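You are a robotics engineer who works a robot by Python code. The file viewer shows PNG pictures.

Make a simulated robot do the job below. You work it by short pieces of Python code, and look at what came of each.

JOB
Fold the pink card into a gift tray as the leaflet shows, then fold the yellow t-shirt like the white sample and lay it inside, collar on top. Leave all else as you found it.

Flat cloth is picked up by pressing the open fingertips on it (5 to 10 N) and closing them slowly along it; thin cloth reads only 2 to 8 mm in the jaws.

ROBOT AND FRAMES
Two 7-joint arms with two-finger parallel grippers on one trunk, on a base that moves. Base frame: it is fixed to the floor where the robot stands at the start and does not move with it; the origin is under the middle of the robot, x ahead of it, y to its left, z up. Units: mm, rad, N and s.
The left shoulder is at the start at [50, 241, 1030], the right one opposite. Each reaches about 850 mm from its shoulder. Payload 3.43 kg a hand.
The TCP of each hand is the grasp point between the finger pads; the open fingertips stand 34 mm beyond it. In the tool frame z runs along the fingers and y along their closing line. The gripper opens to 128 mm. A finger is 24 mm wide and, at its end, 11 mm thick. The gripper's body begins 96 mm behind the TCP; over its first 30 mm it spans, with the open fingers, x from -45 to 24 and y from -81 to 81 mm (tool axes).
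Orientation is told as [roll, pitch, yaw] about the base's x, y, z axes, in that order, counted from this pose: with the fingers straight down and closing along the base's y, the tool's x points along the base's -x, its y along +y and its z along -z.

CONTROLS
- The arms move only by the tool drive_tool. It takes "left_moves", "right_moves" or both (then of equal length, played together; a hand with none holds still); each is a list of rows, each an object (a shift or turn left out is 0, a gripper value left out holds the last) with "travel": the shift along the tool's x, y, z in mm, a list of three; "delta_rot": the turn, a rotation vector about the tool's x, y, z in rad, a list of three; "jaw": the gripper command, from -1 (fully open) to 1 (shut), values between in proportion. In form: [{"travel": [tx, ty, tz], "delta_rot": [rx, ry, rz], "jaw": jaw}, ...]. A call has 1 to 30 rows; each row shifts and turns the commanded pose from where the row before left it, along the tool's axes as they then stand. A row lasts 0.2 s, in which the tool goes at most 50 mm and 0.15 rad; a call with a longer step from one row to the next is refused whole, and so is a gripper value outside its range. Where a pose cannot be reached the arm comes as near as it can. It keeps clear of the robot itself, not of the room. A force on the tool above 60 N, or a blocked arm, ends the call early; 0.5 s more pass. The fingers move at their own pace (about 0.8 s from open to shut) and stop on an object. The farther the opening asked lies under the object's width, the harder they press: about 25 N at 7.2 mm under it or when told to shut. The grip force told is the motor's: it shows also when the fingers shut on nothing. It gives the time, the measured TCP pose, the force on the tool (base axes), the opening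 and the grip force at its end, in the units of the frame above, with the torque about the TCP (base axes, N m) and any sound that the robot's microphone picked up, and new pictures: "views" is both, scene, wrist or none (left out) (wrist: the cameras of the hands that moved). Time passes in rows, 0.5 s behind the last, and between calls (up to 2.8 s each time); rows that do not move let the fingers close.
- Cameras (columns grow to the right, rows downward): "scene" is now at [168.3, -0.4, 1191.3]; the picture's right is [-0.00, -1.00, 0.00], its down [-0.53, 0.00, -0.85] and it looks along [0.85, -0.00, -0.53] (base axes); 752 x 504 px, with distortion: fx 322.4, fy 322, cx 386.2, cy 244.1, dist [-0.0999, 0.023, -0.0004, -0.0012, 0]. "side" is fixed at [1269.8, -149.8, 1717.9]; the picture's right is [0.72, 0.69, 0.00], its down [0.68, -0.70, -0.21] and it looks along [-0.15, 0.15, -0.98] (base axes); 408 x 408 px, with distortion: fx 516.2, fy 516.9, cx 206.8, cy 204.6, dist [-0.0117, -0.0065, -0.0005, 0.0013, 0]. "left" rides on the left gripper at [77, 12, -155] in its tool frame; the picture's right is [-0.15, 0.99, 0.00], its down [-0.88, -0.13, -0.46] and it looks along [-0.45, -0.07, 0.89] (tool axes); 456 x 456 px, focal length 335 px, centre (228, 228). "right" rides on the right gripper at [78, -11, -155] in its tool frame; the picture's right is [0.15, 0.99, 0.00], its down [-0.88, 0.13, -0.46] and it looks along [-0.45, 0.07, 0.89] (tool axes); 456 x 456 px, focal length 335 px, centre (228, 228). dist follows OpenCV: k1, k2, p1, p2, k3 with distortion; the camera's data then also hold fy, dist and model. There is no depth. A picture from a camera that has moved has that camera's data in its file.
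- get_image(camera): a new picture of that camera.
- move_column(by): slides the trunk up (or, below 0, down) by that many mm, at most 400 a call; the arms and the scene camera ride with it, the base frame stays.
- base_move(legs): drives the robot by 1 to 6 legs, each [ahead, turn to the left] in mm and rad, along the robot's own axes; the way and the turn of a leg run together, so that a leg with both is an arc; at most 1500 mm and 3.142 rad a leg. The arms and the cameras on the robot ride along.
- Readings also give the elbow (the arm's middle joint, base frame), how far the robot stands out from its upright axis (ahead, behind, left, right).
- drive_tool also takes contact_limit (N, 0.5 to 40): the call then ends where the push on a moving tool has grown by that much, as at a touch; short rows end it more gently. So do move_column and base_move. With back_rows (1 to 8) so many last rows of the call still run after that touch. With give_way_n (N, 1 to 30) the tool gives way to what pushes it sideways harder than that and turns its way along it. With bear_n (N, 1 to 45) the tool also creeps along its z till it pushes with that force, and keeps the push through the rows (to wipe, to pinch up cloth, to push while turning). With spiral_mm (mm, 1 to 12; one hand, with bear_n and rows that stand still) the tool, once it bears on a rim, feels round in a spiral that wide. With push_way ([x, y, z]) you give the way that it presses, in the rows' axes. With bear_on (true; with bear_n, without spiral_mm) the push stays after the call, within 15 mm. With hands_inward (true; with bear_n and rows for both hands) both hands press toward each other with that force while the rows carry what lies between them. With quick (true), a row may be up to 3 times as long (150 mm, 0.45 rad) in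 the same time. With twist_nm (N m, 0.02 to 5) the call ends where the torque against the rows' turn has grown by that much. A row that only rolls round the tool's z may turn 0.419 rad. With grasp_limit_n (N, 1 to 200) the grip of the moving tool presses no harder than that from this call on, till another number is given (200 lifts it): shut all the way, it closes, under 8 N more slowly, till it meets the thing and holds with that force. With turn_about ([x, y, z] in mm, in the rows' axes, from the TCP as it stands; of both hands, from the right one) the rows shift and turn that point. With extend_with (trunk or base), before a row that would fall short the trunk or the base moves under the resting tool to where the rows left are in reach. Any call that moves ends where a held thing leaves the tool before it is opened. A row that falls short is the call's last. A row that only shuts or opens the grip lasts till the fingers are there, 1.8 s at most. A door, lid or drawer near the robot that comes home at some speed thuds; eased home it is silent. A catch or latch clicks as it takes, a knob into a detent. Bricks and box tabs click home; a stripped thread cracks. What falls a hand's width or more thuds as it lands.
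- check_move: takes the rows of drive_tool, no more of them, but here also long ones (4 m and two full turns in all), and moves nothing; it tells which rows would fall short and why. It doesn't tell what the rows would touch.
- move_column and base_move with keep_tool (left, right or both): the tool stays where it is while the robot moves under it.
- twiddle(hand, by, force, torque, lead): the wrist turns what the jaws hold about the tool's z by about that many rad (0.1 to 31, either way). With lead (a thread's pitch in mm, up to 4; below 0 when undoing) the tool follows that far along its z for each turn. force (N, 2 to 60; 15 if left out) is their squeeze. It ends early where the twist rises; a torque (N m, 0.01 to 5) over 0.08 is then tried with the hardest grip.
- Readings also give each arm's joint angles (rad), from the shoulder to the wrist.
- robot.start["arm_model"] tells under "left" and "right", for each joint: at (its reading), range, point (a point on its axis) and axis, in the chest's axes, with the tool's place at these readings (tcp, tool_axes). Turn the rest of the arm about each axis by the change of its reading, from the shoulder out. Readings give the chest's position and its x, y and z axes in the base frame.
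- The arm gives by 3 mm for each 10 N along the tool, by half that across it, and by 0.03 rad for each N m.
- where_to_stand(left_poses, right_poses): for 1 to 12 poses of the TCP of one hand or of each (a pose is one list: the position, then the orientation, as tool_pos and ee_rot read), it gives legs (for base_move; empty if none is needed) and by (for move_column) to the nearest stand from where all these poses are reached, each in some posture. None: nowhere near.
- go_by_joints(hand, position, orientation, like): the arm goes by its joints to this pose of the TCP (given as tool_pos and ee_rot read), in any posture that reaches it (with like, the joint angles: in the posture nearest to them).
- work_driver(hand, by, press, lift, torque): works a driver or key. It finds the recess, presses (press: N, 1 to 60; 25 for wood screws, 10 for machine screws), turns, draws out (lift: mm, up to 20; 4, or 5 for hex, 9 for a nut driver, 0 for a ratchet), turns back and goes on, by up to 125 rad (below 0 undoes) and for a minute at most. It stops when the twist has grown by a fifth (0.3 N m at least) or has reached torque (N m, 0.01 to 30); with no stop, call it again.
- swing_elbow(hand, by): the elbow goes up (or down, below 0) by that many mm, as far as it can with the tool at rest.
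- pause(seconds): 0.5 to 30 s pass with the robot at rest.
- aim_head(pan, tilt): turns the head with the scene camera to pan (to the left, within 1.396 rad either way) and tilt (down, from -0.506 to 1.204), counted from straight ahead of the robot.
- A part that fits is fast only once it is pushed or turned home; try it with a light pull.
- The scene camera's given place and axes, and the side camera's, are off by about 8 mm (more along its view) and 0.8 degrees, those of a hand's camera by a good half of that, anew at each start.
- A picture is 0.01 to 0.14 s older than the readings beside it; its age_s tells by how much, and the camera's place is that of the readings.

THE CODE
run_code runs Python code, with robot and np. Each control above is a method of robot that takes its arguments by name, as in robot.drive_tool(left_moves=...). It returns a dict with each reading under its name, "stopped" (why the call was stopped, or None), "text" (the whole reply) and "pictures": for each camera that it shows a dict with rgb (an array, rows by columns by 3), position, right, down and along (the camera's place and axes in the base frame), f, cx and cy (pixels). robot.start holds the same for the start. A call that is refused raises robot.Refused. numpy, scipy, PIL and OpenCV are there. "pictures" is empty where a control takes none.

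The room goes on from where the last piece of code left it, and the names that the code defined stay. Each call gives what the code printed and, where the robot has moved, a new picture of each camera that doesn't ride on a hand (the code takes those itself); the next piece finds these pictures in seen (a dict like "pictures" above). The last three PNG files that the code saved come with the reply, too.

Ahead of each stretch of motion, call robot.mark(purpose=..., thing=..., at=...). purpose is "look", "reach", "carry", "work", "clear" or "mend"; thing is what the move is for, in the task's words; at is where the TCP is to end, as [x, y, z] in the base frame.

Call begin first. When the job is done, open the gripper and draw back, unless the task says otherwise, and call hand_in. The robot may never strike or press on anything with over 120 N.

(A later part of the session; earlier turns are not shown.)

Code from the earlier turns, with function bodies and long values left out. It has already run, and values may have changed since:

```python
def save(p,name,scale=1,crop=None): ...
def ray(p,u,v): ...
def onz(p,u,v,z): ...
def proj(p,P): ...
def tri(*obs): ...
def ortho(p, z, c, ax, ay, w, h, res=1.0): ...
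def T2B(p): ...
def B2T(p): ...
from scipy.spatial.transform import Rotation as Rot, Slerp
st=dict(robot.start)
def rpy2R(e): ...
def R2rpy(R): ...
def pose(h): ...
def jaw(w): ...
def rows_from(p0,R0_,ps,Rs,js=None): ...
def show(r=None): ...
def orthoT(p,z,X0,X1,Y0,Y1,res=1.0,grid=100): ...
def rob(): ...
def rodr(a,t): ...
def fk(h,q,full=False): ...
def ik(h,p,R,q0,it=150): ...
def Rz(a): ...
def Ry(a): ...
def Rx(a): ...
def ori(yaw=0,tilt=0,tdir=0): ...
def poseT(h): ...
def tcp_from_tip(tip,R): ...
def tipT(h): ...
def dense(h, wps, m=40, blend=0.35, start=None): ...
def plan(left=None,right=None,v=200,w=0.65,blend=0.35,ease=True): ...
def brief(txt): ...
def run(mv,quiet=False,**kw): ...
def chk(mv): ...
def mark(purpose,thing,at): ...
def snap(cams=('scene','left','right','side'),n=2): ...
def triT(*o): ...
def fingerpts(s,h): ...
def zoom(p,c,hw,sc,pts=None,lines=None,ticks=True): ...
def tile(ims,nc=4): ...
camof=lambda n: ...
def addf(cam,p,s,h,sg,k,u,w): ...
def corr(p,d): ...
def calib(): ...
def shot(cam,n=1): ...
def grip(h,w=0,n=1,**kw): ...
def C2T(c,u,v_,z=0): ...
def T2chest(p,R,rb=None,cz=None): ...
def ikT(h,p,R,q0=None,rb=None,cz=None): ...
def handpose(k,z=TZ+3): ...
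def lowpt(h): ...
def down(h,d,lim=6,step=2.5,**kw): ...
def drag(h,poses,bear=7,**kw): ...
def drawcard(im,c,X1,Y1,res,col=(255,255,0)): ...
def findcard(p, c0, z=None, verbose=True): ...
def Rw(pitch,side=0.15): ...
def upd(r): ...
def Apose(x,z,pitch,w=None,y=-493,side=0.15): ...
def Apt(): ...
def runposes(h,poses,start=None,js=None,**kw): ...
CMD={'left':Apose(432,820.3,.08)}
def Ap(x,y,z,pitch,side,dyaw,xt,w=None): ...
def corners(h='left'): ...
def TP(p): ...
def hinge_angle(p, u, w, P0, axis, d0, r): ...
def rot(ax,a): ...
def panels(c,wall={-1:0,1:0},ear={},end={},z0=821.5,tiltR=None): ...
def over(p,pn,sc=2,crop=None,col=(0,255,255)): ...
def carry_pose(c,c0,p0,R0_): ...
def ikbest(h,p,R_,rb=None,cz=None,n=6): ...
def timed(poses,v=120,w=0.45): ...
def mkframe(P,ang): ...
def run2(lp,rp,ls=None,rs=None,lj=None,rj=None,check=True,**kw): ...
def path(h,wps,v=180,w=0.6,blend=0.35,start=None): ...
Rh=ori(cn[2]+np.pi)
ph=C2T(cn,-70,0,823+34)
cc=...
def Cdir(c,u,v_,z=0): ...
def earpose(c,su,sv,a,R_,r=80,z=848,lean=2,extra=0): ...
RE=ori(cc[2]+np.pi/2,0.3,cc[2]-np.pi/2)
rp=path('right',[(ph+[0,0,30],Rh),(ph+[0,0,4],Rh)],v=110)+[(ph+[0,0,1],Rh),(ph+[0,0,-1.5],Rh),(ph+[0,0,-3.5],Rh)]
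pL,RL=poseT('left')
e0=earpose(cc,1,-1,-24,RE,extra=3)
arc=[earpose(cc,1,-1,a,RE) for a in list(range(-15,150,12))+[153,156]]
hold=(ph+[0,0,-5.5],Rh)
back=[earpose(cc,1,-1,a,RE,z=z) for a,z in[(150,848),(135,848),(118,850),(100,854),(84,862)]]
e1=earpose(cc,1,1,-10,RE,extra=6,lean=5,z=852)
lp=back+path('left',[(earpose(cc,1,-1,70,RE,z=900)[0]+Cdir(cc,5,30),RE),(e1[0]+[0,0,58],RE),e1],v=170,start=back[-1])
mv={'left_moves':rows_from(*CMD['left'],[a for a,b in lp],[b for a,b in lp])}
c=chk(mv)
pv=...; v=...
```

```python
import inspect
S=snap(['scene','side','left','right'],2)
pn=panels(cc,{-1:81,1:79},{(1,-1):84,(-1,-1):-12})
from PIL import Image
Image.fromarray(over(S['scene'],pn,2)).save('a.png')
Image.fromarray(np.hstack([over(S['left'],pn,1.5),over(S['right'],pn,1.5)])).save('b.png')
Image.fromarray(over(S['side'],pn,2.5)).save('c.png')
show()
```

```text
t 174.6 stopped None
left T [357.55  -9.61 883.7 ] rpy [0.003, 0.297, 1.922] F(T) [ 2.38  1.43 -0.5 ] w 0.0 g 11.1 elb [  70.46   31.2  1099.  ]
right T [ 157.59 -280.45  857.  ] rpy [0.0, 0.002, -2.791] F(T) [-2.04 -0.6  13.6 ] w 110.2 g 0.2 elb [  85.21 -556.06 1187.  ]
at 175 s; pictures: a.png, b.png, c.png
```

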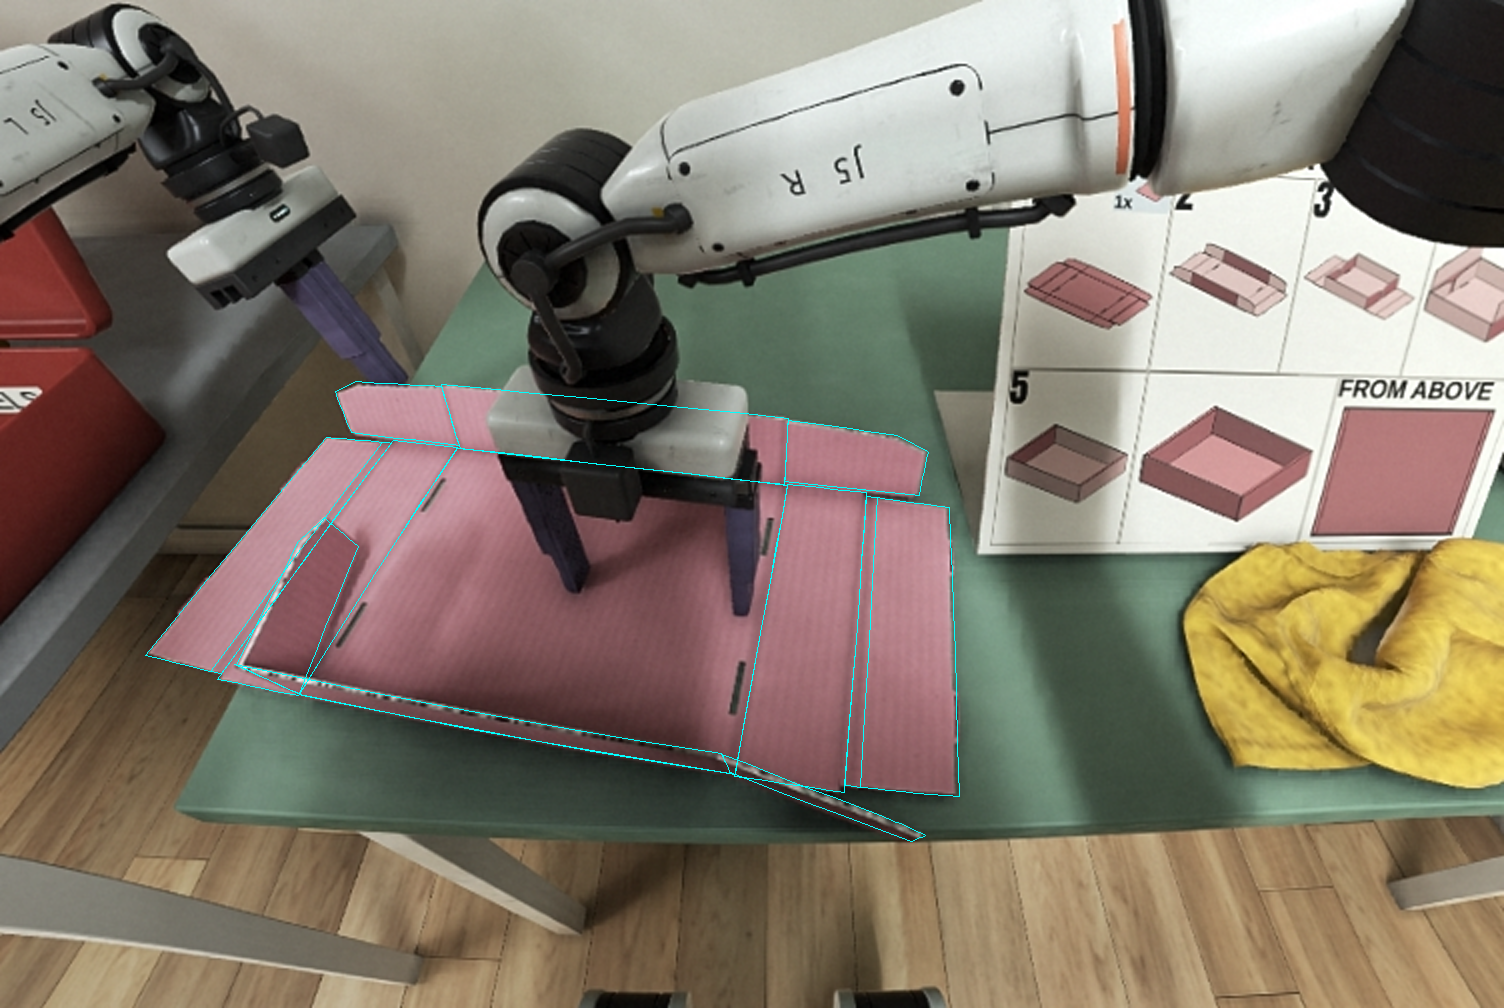

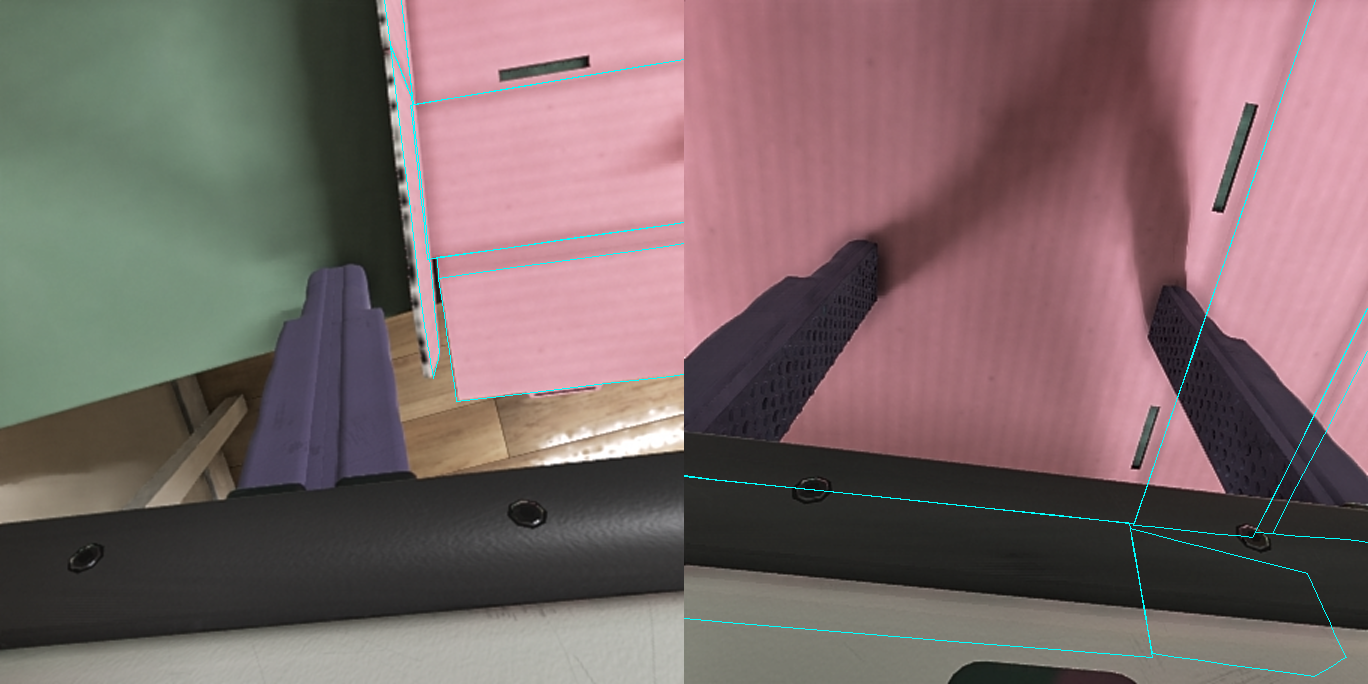

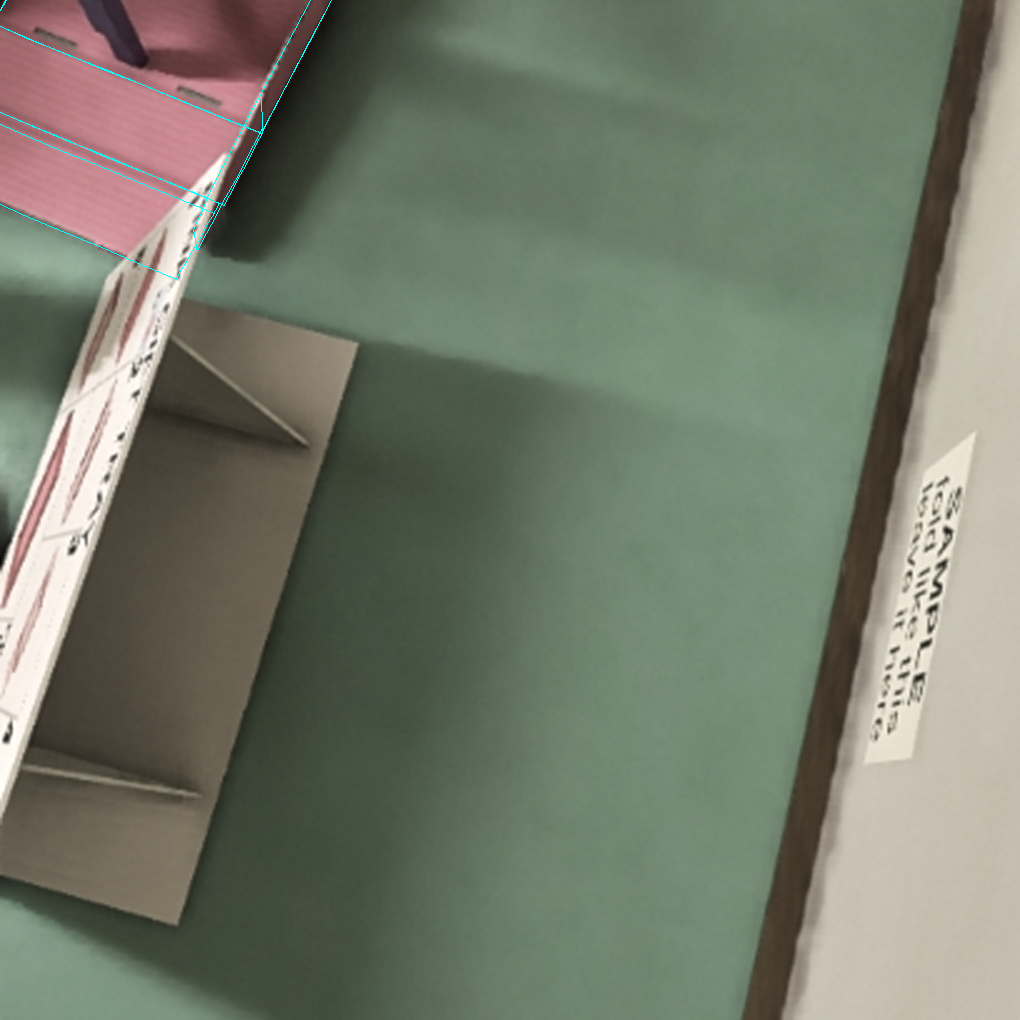

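```python
arc=[earpose(cc,1,1,a_,RE,lean=5,z=852) for a_ in [-4,5,16,28,40,52,64,76,88,100,112,124,135,144,150,154,156,157,158]]
mv={'left_moves':rows_from(*CMD['left'],[a for a,b in arc],[b for a,b in arc])}
c_=chk(mv)
if 'every row' in c_['text']:
    mark('work','far left ear of the pink card',arc[-1][0])
    r=runposes('left',arc,start=CMD['left']);CMD['left']=arc[-1]
    S=snap(['scene','left'],1)
    Image.fromarray(over(S['scene'],panels(cc,{-1:81,1:82},{(1,-1):84,(1,1):155,(-1,-1):-12}),2,crop=(50,100,550,450))).save('a.png')
    Image.fromarray(over(S['left'],panels(cc,{-1:81,1:82},{(1,-1):84,(1,1):155,(-1,-1):-12}),1.5)).save('b.png')
```

```text
19 rows: every row is in reach
t 179.3 stopped None
left T [ 256.38 -138.56  883.4 ] rpy [0.002, 0.297, 1.922] F(T) [-0.    2.28  0.6 ] w 0.0 g 10.3 elb [  20.22   99.75 1110.  ]
right T [ 157.59 -280.45  857.  ] rpy [0.0, 0.002, -2.791] F(T) [-2.04 -0.82 13.9 ] w 110.2 g 0.0 elb [  85.21 -556.06 1187.  ]
at 179 s; pictures: scene, side, a.png, b.png
```

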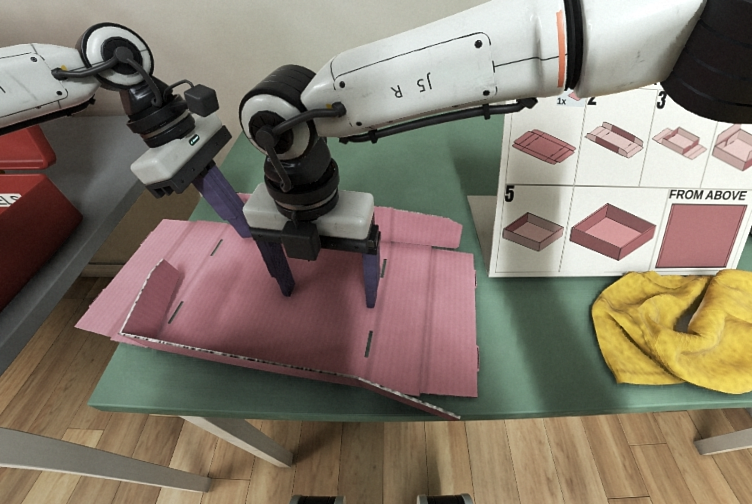

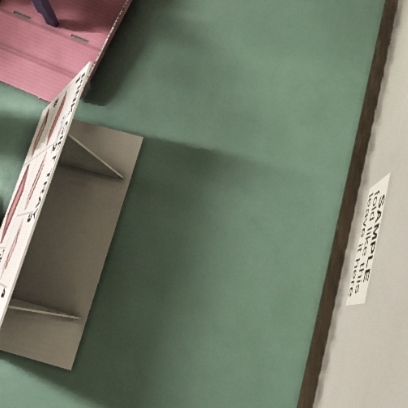

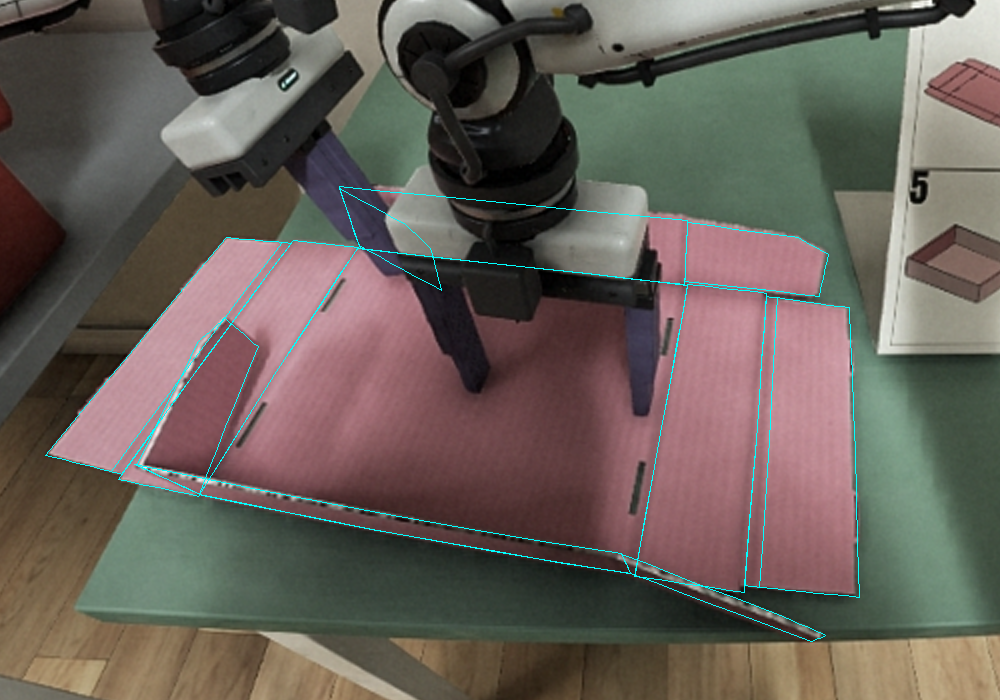

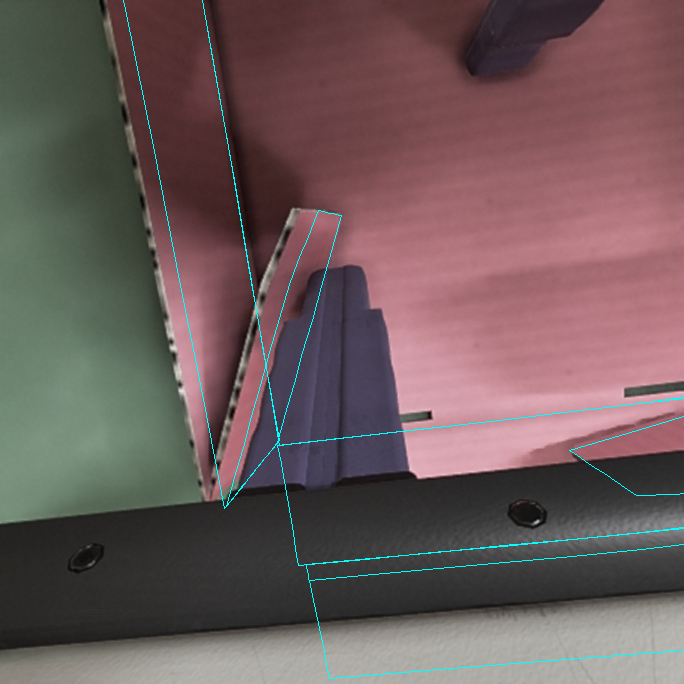

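```python
def boxpts(x0,x1,y0,y1,z0,z1,s=12):
    g=[np.linspace(a,b,max(2,int(abs(b-a)/s)+1)) for a,b in((x0,x1),(y0,y1),(z0,z1))]
    P=np.stack(np.meshgrid(*g,indexing='ij'),-1).reshape(-1,3)
    m=np.isin(P[:,0],[x0,x1])|np.isin(P[:,1],[y0,y1])|np.isin(P[:,2],[z0,z1]);return P[m]
def fingerpts(w,s=4):
    out=[]
    for sg in(1,-1):
        for z in np.arange(34,-96,-s):
            t=11 if z>12 else 17;hx=12 if z>12 else 13
            out+=[[x,sg*(w/2+y),z] for x in(-hx,hx) for y in(0,t)]
    return np.array(out,float)
BODY=np.vstack([boxpts(-45,24,-81,81,-126,-96),boxpts(-38,38,-83,83,-170,-126),boxpts(40,98,-30,30,-195,-145)]+[np.array([[48*np.cos(a),48*np.sin(a),z] for a in np.arange(0,6.28,.4)]) for z in np.arange(-170,-350,-15)])
def handpts(p,R,w): return p+np.vstack([fingerpts(w,8),BODY])@R.T
from scipy.spatial import cKDTree
LEAF=np.array([[189+(340-189)*s,Y,820+264*s] for s in np.linspace(0,1,50) for Y in np.arange(-516,-940,-6)]+[[X,Y,824] for X in np.arange(189,383,6) for Y in np.arange(-516,-560,-6)])
SUIT=np.array([[X,206,z] for X in np.arange(-100,330,8) for z in np.arange(820,925,8)]+[[X,Y,922] for X in np.arange(-100,330,8) for Y in np.arange(206,400,8)]+[[326,Y,z] for Y in np.arange(206,400,8) for z in np.arange(920,1250,8)]+[[X,172,820] for X in np.arange(-100,760,8)])
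KL,KS=cKDTree(LEAF),cKDTree(SUIT)
def clear(poses,w=0,other=None):
    out=[]
    ko=None if other is None else cKDTree(handpts(*other))
    for p,R in poses:
        P=handpts(p,R,w);out.append([KL.query(P)[0].min(),KS.query(P)[0].min(),999 if ko is None else ko.query(P)[0].min()])
    return np.array(out).round(0)
def oriC(c,yaw,tu=0,tv=0):
    d=Cdir(c,tu,tv);return ori(c[2]+yaw,np.hypot(tu,tv),np.arctan2(d[1],d[0]))
def earpush(c,su,sv,a,R_,wall=82,r=70,z=850,extra=0):
    P=panels(c,{sv:wall},{(su,sv):a})['e%d%d'%(su,sv)]
    e=P[1]-P[0];e/=np.linalg.norm(e);up=P[4]-P[0];up/=np.linalg.norm(up);n=np.cross(e,up);n/=np.linalg.norm(n)
    ar=np.radians(a)
    if n@Cdir(c,su*np.sin(ar),sv*np.cos(ar))<0:n=-n
    q=P[0]+r*e;q=q+up*(z-q[2])/up[2];p=tcp_from_tip(q,R_)
    F=p+fingerpts(0)@R_.T;F=F[(F-P[0])@up<58]
    nh=np.array([n[0],n[1],0]);nh/=np.linalg.norm(nh)
    return p+nh*((1.5+extra-((F-P[0])@n).min())/(nh@n)),R_
print('check vs last pose',earpush(cc,1,1,157,RE,wall=80,r=80,z=852)[0],CMD['left'][0])
RLh=oriC(cc,np.pi);pLh=C2T(cc,70,0,857)
angs=[-10,20,50,80,110,135,150,158]
def Rfar(a): return oriC(cc,-np.pi,np.interp(a,[0,150],[-0.2,0.3]),0.05)
far=[earpush(cc,-1,1,a_,Rfar(a_),wall=80,r=70) for a_ in angs]
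print('far',clear(far,0,(pLh,RLh,90)).T)
for p,R in far:
    q,ep,er=ikT('right',p,R);print(p.round(0),round(ep,1),round(er,3),q.round(2))
for tu,tv,yaw in[(0.3,0,-np.pi),(0.4,0,-np.pi),(0.3,0.15,-np.pi),(0.3,-0.15,-np.pi),(0.3,0,-np.pi/2)]:
    near=[earpush(cc,-1,-1,a_,oriC(cc,yaw,tu,tv),wall=82,r=65) for a_ in [-22,0,50,110,158]]
    print('near',tu,tv,yaw,clear(near,0,(pLh,RLh,90)).T[2])
    for p,R in near:
        q,ep,er=ikT('right',p,R);print('   ',p.round(0),round(ep,1),round(er,3),q.round(2))
print(ikT('left',pLh,RLh))
print({k:v for k,v in st.items() if 'stands' in k or 'joints allow' in k})
```

```text
check vs last pose [ 256.41 -137.8   884.48] [ 256.37 -138.17  884.48]
far [[ 21.  18.  44.  73.  85.  85.  82.  83.]
 [521. 536. 538. 513. 490. 477. 473. 468.]
 [103. 106. 110.  91.  64.  47.  40.  33.]]
[ 291. -435.  883.] 0.1 0.0 [ 1.94  0.09 -2.1   1.16 -1.16  1.46  1.07]
[ 258. -443.  884.] 0.0 0.0 [ 2.    0.22 -2.08  1.41 -1.17  1.37  1.18]
[ 221. -433.  884.] 0.0 0.0 [ 2.04  0.32 -2.06  1.63 -1.18  1.27  1.29]
[ 195. -396.  884.] 0.0 0.0 [ 2.05  0.32 -2.02  1.73 -1.19  1.17  1.4 ]
[ 195. -358.  883.] 0.0 0.0 [ 2.02  0.29 -1.99  1.71 -1.19  1.08  1.43]
[ 208. -334.  883.] 0.0 0.0 [ 1.97  0.27 -1.97  1.66 -1.2   1.02  1.41]
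[ 223. -323.  882.] 0.0 0.0 [ 1.94  0.27 -1.95  1.61 -1.2   1.    1.37]
[ 232. -318.  882.] 0.0 0.0 [ 1.93  0.24 -1.94  1.55 -1.19  1.01  1.34]
near 0.3 0 -3.141592653589793 [177. 175. 150.  84.  43.]
    [ -32. -388.  882.] 11.9 0.031 [ 2.15  0.45 -1.89  2.49 -1.41  0.9   2.12]
    [  -3. -408.  882.] 5.0 0.013 [ 2.18  0.58 -1.98  2.49 -1.4   0.88  1.96]
    [  54. -408.  882.] 0.0 0.0 [ 2.16  0.61 -2.04  2.34 -1.34  0.88  1.74]
    [  93. -348.  882.] 0.0 0.0 [ 2.09  0.4  -1.98  2.11 -1.28  0.88  1.72]
    [  73. -299.  882.] 0.2 0.0 [ 2.1   0.22 -1.95  2.06 -1.28  0.85  1.85]
near 0.4 0 -3.141592653589793 [190. 189. 163.  99.  56.]
    [ -34. -390.  881.] 24.5 0.064 [ 2.03  0.55 -1.85  2.49 -1.48  0.91  2.06]
    [  -4. -411.  881.] 15.4 0.04 [ 2.05  0.7  -1.92  2.49 -1.46  0.9   1.89]
    [  55. -410.  881.] 0.0 0.0 [ 2.14  0.7  -2.07  2.39 -1.4   0.8   1.72]
    [  92. -351.  881.] 0.0 0.0 [ 2.07  0.48 -2.01  2.17 -1.35  0.79  1.73]
    [  72. -302.  881.] 0.0 0.0 [ 2.09  0.3  -1.98  2.13 -1.38  0.74  1.89]
near 0.3 0.15 -3.141592653589793 [189. 183. 153.  86.  55.]
    [ -32. -390.  882.] 26.0 0.068 [ 2.18  0.33 -1.84  2.49 -1.51  0.97  2.3 ]
    [  -4. -408.  882.] 20.8 0.054 [ 2.16  0.48 -1.91  2.49 -1.53  0.97  2.14]
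    [  51. -406.  882.] 0.0 0.0 [ 2.28  0.52 -2.1   2.45 -1.55  0.81  2.02]
    [  88. -348.  882.] 0.1 0.0 [ 2.21  0.33 -2.05  2.22 -1.48  0.81  1.98]
    [  69. -298.  882.] 0.0 0.0 [ 2.22  0.14 -1.99  2.15 -1.46  0.79  2.1 ]
near 0.3 -0.15 -3.141592653589793 [164. 168. 150.  83.  37.]
    [ -31. -386.  882.] 0.0 0.0 [ 2.15  0.53 -1.96  2.47 -1.26  0.81  1.92]
    [  -4. -407.  882.] 0.0 0.0 [ 2.12  0.64 -1.99  2.43 -1.23  0.88  1.76]
    [  57. -410.  882.] 0.2 0.0 [ 2.05  0.66 -1.98  2.23 -1.16  0.97  1.54]
    [  97. -349.  882.] 0.2 0.0 [ 1.98  0.43 -1.92  1.98 -1.12  0.98  1.52]
    [  77. -299.  882.] 0.0 0.0 [ 1.98  0.27 -1.89  1.95 -1.13  0.94  1.65]
near 0.3 0 -1.5707963267948966 [176. 175. 149.  86.  45.]
    [ -34. -387.  882.] 12.4 0.032 [ 2.02  0.47 -1.78  2.49 -1.46  1.02  0.58]
    [  -7. -407.  882.] 7.0 0.018 [ 2.03  0.61 -1.84  2.49 -1.44  1.01  0.42]
    [  55. -408.  882.] 0.0 0.0 [ 2.02  0.65 -1.9   2.34 -1.4   1.    0.2 ]
    [  93. -349.  882.] 0.0 0.0 [ 1.95  0.44 -1.85  2.11 -1.38  1.01  0.19]
    [  72. -298.  882.] 0.0 0.0 [ 1.95  0.27 -1.81  2.06 -1.4   1.    0.33]
(array([ 1.88,  0.82, -1.91,  1.91, -1.41,  1.4 ,  0.89]), np.float64(0.0017142995257819259), np.float64(1.5811581861817007e-05))
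{'stands out': [580.0, 280.0, 520.0, 300.0], "left joints allow a turn about the tool's z of": [1.92, -4.363], "right joints allow a turn about the tool's z of": [1.571, -4.538]}
at 179 s; pictures: none, as the robot has not moved
```

```python
def resample(poses,n):
    P=np.array([a for a,b in poses]);RR=Rot.from_matrix(np.array([b for a,b in poses]));s=np.arange(len(P));t=np.linspace(0,len(P)-1,n)
    return list(zip(np.stack([np.interp(t,s,P[:,k]) for k in range(3)],1),Slerp(s,RR)(t).as_matrix()))
def tp(c,u,v_,z,R_): return (tcp_from_tip(C2T(c,u,v_,z),R_),R_)
def Rfar(a): return oriC(cc,-np.pi,np.interp(a,[10,150],[-0.3,0.3]),0.05)
fs=earpush(cc,-1,1,-4,Rfar(-4),wall=79,r=66,z=849,extra=9)
print('start',fs[0],clear([fs]))
lp=path('left',[(*tp(cc,70,30,853,RE),None),(pLh+[0,0,14]+Cdir(cc,4,0),RLh,None)],v=120,w=0.68,start=CMD['left'])
lp+=[(pLh+[0,0,6],RLh),(pLh+[0,0,0.5],RLh),(pLh+[0,0,-3],RLh),(pLh+[0,0,-5.5],RLh)]
lj=[None]*len(lp);lj[6]=jaw(90)
rp=[CMD['right']]*3+path('right',[(*tp(cc,-85,10,912,oriC(cc,-np.pi,0,0)),None),(fs[0]+[0,0,58],fs[1],None),(*fs,None)],v=170,w=0.6,blend=0.3,start=CMD['right'])
rj=[None]*len(rp);rj[4]=jaw(0)
n=max(len(lp),len(rp));L=lp+[lp[-1]]*(n-len(lp));Rr=rp+[rp[-1]]*(n-len(rp))
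print(len(lp),len(rp))
print(np.array([clear([Rr[i]],110 if i<7 else 0,(*L[i],0 if i<7 else 90))[0] for i in range(n)]).T)
def toC(c,P):
    P=np.atleast_2d(P);d=P-[c[0],c[1],0];return np.stack([d@Cdir(c,1,0),d@Cdir(c,0,1),P[:,2]],1)
print(toC(cc,[p+34*R[:,2] for p,R in Rr]).round(0).T)
```

```text
start [ 294.6  -430.85  881.44] [[ 36. 493. 999.]]
19 14
[[165. 165. 165. 165. 164. 163. 143. 136. 109.  82.  56.  35.  35.  36.  36.  36.  36.  36.  36.]
 [381. 381. 381. 384. 392. 405. 429. 458. 471. 483. 488. 492. 492. 493. 493. 493. 493. 493. 493.]
 [ 37.  36.  33.  18.   9.  13.  24.  39.  53.  66.  84.  99. 104.  98.  95.  92.  93.  93.  93.]]
[[ -70.  -70.  -70.  -72.  -76.  -82. -100. -123. -146. -169. -192. -208. -208. -208. -208. -208. -208. -208. -208.]
 [  -0.   -0.   -0.    1.    4.    8.   29.   57.   84.  112.  140.  160.  160.  160.  160.  160.  160.  160.  160.]
 [ 818.  818.  818.  831.  858.  892.  911.  910.  909.  908.  907.  890.  863.  849.  849.  849.  849.  849.  849.]]
at 179 s; pictures: none, as the robot has not moved
```

```python
lp=path('left',[(*tp(cc,78,28,853,RE),None),(pLh+[0,0,14]+Cdir(cc,6,0),RLh,None)],v=100,w=0.68,start=CMD['left'])
lp+=[(pLh+[0,0,6],RLh),(pLh+[0,0,0.5],RLh),(pLh+[0,0,-3],RLh),(pLh+[0,0,-5.5],RLh)]
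lj=[None]*len(lp);lj[7]=jaw(90)
rp=[CMD['right']]*2+path('right',[(*tp(cc,-120,20,912,oriC(cc,-np.pi,0,0)),None),(fs[0]+[0,0,58],fs[1],None),(*fs,None)],v=150,w=0.6,blend=0.3,start=CMD['right'])
rj=[None]*len(rp);rj[3]=jaw(0)
n=max(len(lp),len(rp));L=lp+[lp[-1]]*(n-len(lp));Rr=rp+[rp[-1]]*(n-len(rp))
cl=np.array([clear([Rr[i]],110 if i<7 else 0,(*L[i],0 if i<7 else 90))[0] for i in range(n)]).T;print(cl)
if cl[2].min()>18:
    mark('reach','base of the pink card (left hand holds it) and far right ear',pLh)
    r=run2(lp,rp,CMD['left'],CMD['right'],lj,rj)
    S=snap(['scene','left','right','side'],1)
    pn=panels(cc,{-1:81,1:80},{(1,-1):84,(1,1):88,(-1,-1):-12})
    Image.fromarray(over(S['scene'],pn,2,crop=(50,100,550,450))).save('a.png')
    Image.fromarray(np.hstack([over(S['left'],pn,1.5),over(S['right'],pn,1.5)])).save('b.png')
```

```text
[[165. 165. 161. 152. 142. 131. 108. 112.  90.  68.  47.  34.  35.  36.  36.  36.  36.  36.  36.  36.]
 [381. 381. 387. 401. 419. 440. 462. 483. 489. 495. 493. 492. 492. 493. 493. 493. 493. 493. 493. 493.]
 [ 38.  39.  36.  34.  42.  53.  63.  68.  75.  83.  94. 100. 101. 106. 100.  96.  92.  93.  93.  93.]]
20 rows: every row is in reach
t 184.1 stopped None
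left T [ 179.11 -142.88  856.8 ] rpy [0.0, 0.0, -2.791] F(T) [-2.44  3.04 15.2 ] w 89.5 g 0.1 elb [  11.84  103.2  1135.  ]
right T [ 294.11 -430.68  881.1 ] rpy [0.298, 0.051, -2.786] F(T) [-1.83  1.46  0.4 ] w 0.0 g 19.8 elb [  93.   -575.15 1167.  ]
at 184 s; pictures: scene, side, a.png, b.png
```

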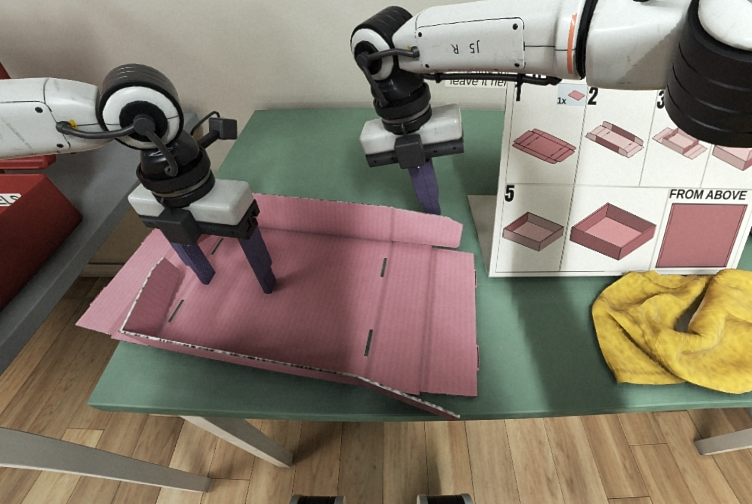

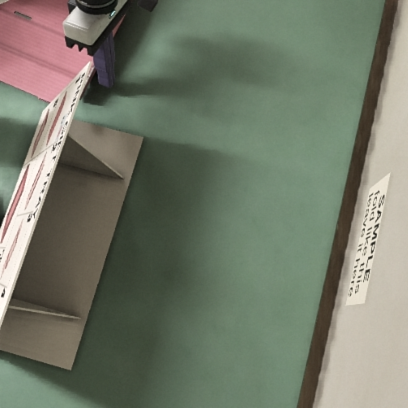

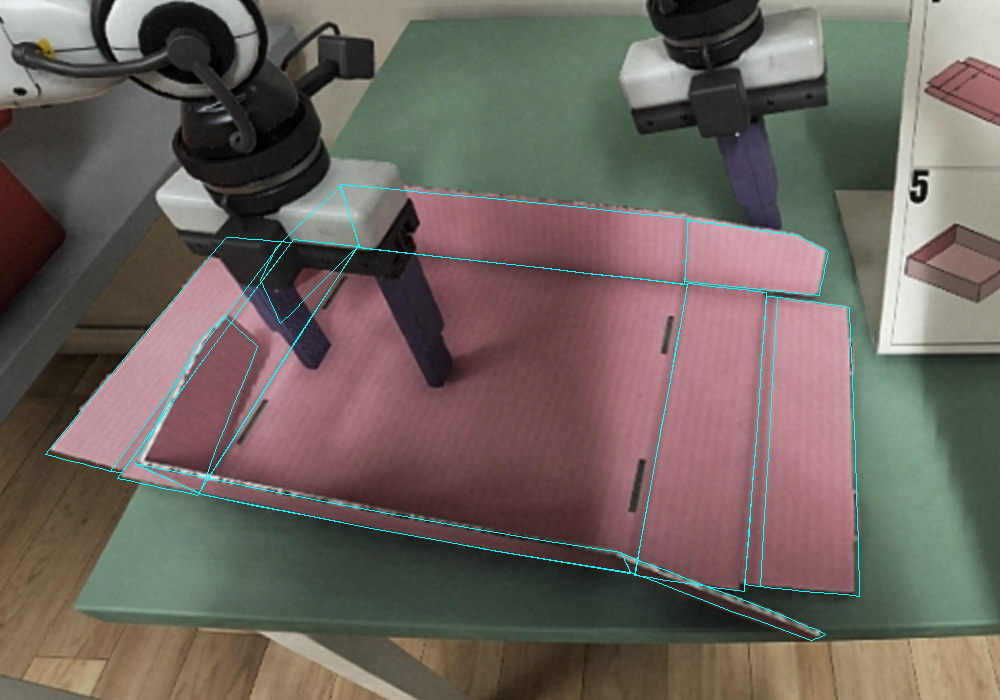

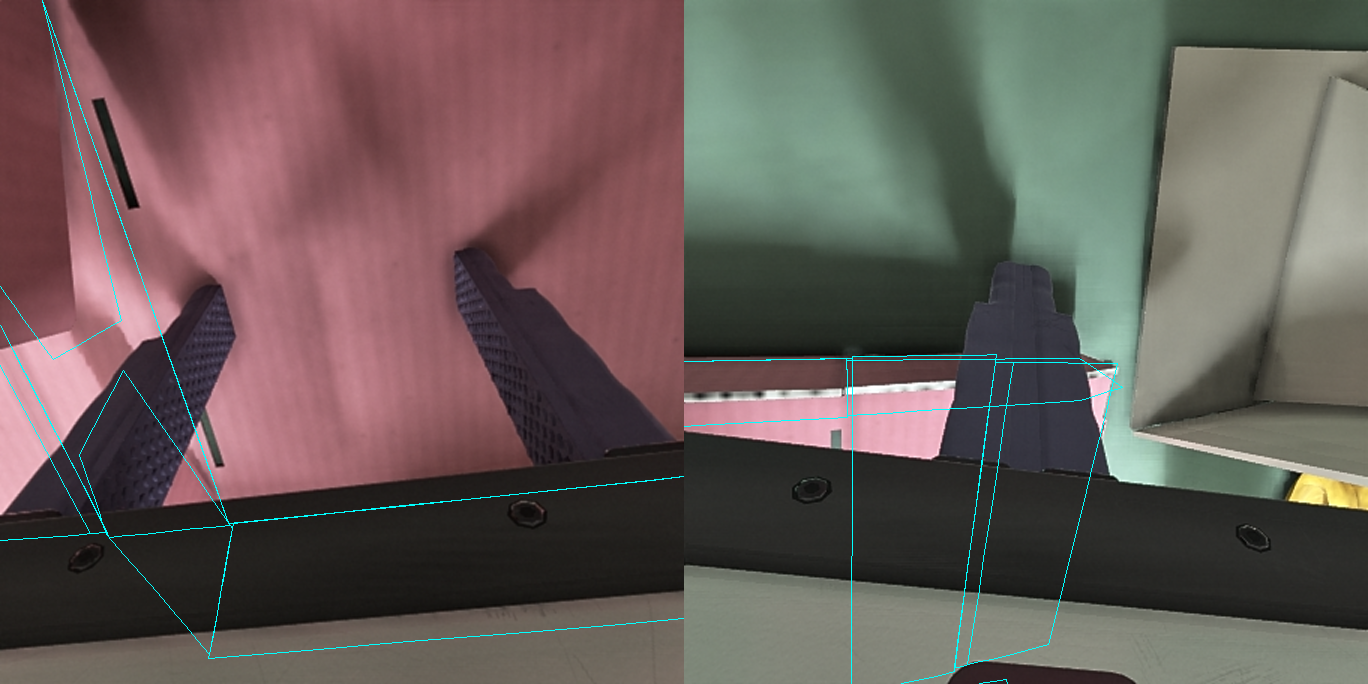

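```python
angs=[-3,6,17,29,41,53,65,77,89,101,113,125,136,145,151,155,158,159,160,160.5]
arcF=[earpush(cc,-1,1,a_,Rfar(a_),wall=np.interp(a_,[0,20,100,150],[78,83,82,79]),r=np.interp(a_,[0,60],[66,76]),z=np.interp(a_,[0,60],[849,853])) for a_ in angs]
print(clear(arcF,0,(pLh,RLh,90)).min(0))
mv={'right_moves':rows_from(*CMD['right'],[a for a,b in arcF],[b for a,b in arcF])}
c_=chk(mv)
if 'every row' in c_['text']:
    mark('work','far right ear of the pink card',arcF[-1][0])
    r=runposes('right',arcF,start=CMD['right']);CMD['right']=arcF[-1]
    S=snap(['scene','right','side'],1)
    pn=panels(cc,{-1:81,1:79},{(1,-1):84,(1,1):82,(-1,1):160,(-1,-1):-12})
    Image.fromarray(np.hstack([over(S['right'],pn,1.5)])).save('b.png')
```

```text
[ 29. 462.  26.]
20 rows: every row is in reach
t 188.2 stopped None
left T [ 179.11 -142.88  856.8 ] rpy [0.0, 0.0, -2.791] F(T) [-2.44  3.04 14.5 ] w 89.5 g 0.1 elb [  12.72  102.72 1136.  ]
right T [ 234.56 -310.4   885.9 ] rpy [-0.302, 0.051, -2.799] F(T) [-0.26 -2.14  0.8 ] w 0.0 g 19.3 elb [  89.06 -644.82 1170.  ]
at 188 s; pictures: scene, side, b.png
```

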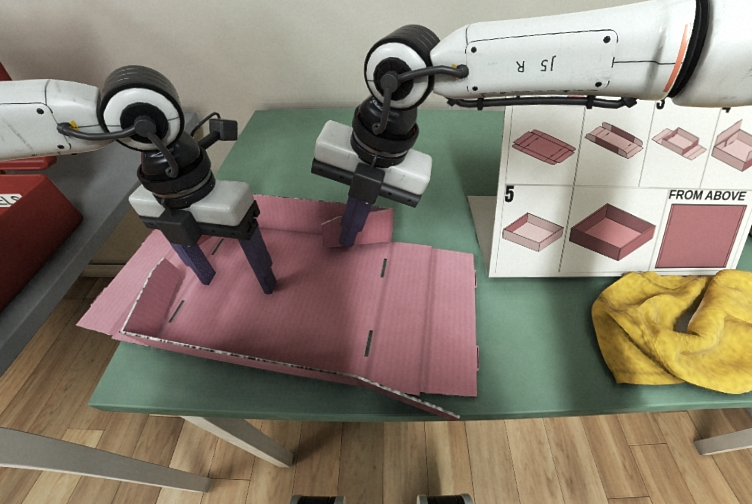

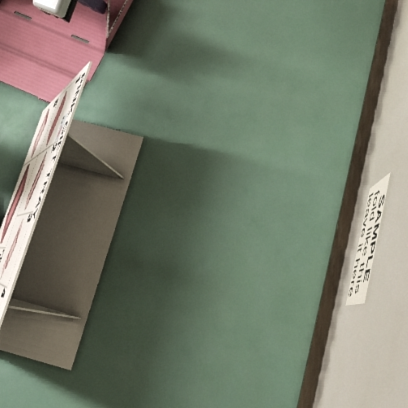

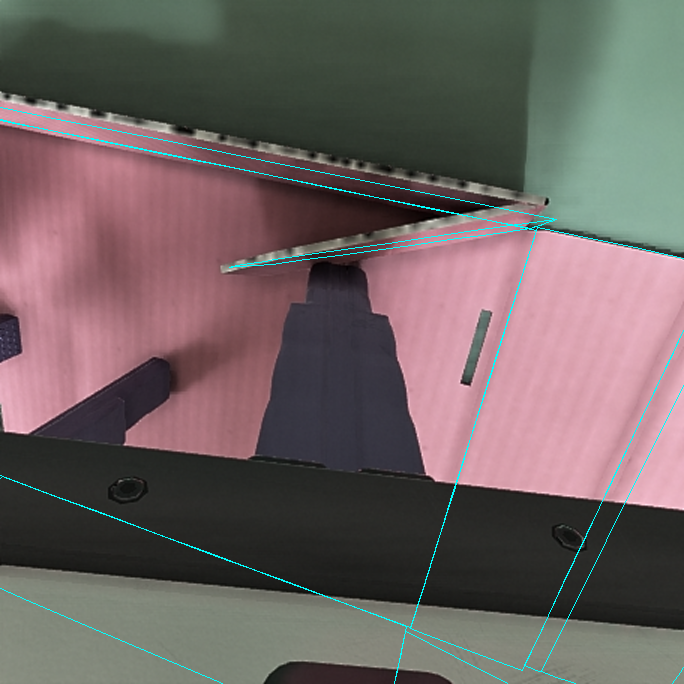

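```python
def Rnear(a): return oriC(cc,-np.pi,np.interp(a,[0,120],[0.2,0.3]),np.interp(a,[0,120],[-0.18,-0.05]))
ns=earpush(cc,-1,-1,-14,Rnear(-14),wall=80,r=64,z=849,extra=8)
app=path('right',[(*tp(cc,-122,20,900,CMD['right'][1]),None),(ns[0]+[0,0,56],ns[1],None),(*ns,None)],v=170,w=0.6,blend=0.3,start=CMD['right'])
angs=[-12,-3,6,17,29,41,53,65,77,89,101,113,125,136,145,151,155,158,160,161,161.5]
arcN=[earpush(cc,-1,-1,a_,Rnear(a_),wall=np.interp(a_,[-12,10,100,150],[80,85,83,79]),r=np.interp(a_,[0,60],[64,76]),z=np.interp(a_,[0,60],[849,853])) for a_ in angs]
print(clear(app+arcN,0,(pLh,RLh,90)).min(0));print(toC(cc,[p+34*R[:,2] for p,R in app]).round(0).T)
c_=chk({'right_moves':rows_from(*CMD['right'],[a for a,b in app+arcN],[b for a,b in app+arcN])})
if 'every row' in c_['text']:
    mark('reach','near right ear of the pink card',ns[0])
    r=runposes('right',app,start=CMD['right']);CMD['right']=app[-1]
    S=snap(['scene','right'],1)
    pn=panels(cc,{-1:80,1:77},{(1,-1):84,(1,1):82,(-1,1):85,(-1,-1):-12})
    Image.fromarray(over(S['scene'],pn,2,crop=(50,100,550,500))).save('a.png')
    Image.fromarray(np.hstack([over(S['right'],pn,1.5)])).save('b.png')
```

```text
[ 90. 437.  29.]
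[[ -84.  -97. -113. -128. -140. -152. -164. -176. -188. -196. -196. -196.]
 [  74.   55.   32.    4.  -27.  -59.  -91. -123. -155. -177. -177. -177.]
 [ 860.  873.  890.  900.  901.  902.  903.  903.  904.  888.  862.  849.]]
33 rows: every row is in reach
t 191.0 stopped None
left T [ 179.11 -142.88  856.8 ] rpy [0.0, 0.0, -2.791] F(T) [-2.28  2.5  13.9 ] w 89.5 g 0.0 elb [  11.84  103.2  1136.  ]
right T [ -31.62 -386.74  880.6 ] rpy [-0.209, -0.176, -2.768] F(T) [-1.14 -1.66  0.7 ] w 0.0 g 19.8 elb [  44.33 -716.09 1221.  ]
at 191 s; pictures: scene, side, a.png, b.png
```

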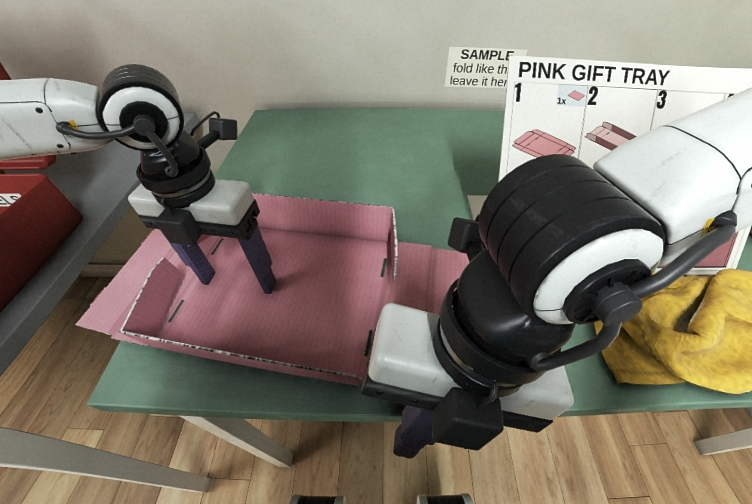

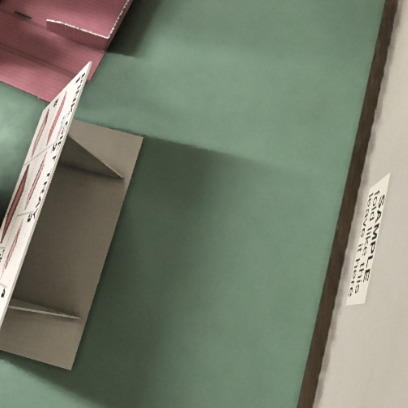

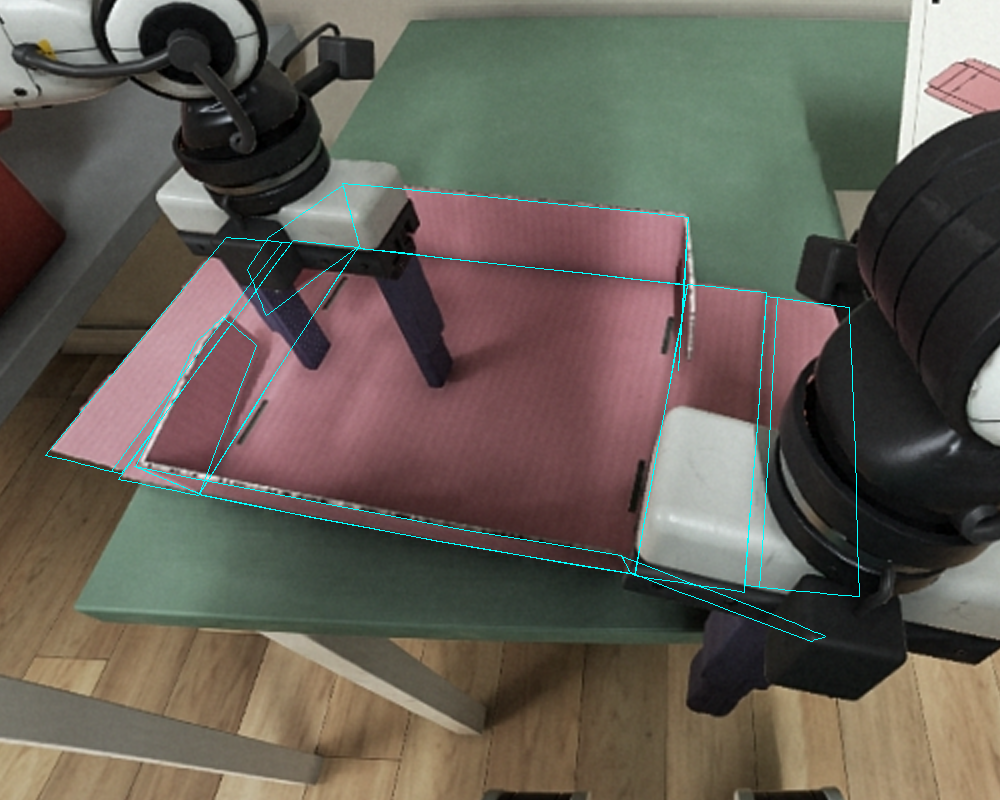

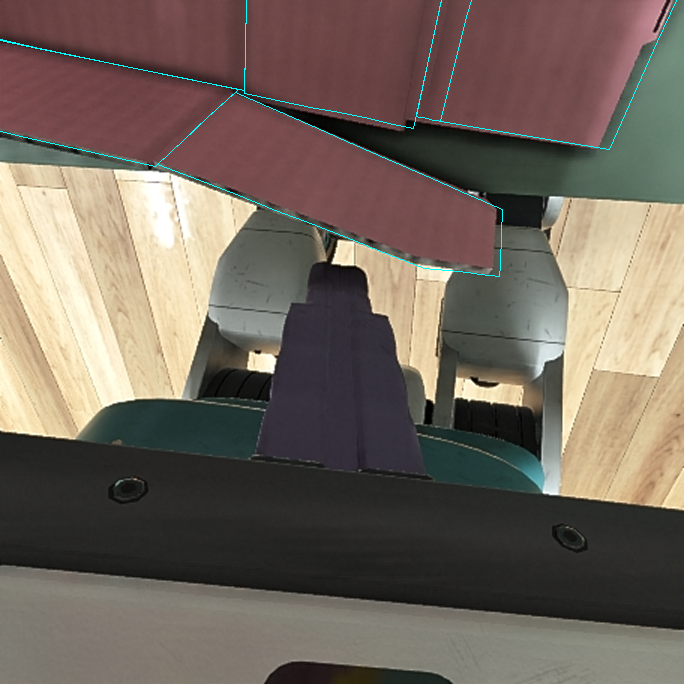

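```python
mark('work','near right ear of the pink card',arcN[-1][0])
r=runposes('right',arcN,start=CMD['right']);CMD['right']=arcN[-1]
S=snap(['scene','right','side','left'],2)
pn=panels(cc,{-1:78,1:75},{(1,-1):84,(1,1):80,(-1,1):80,(-1,-1):160})
Image.fromarray(over(S['scene'],pn,2,crop=(50,100,550,500))).save('a.png')
Image.fromarray(np.hstack([over(S['right'],pn,1.5),over(S['side'],pn,4,crop=(0,0,171,171))])).save('b.png')
```

```text
t 195.6 stopped None
left T [ 179.11 -142.88  856.8 ] rpy [0.0, 0.0, -2.791] F(T) [-2.49  2.96 14.7 ] w 89.5 g 0.1 elb [  12.72  102.72 1136.  ]
right T [  73.5  -285.14  885.7 ] rpy [-0.304, -0.051, -2.789] F(T) [ 0.54 -1.09  1.2 ] w 0.0 g 19.9 elb [  73.58 -639.76 1212.  ]
at 196 s; pictures: scene, side, a.png, b.png
```

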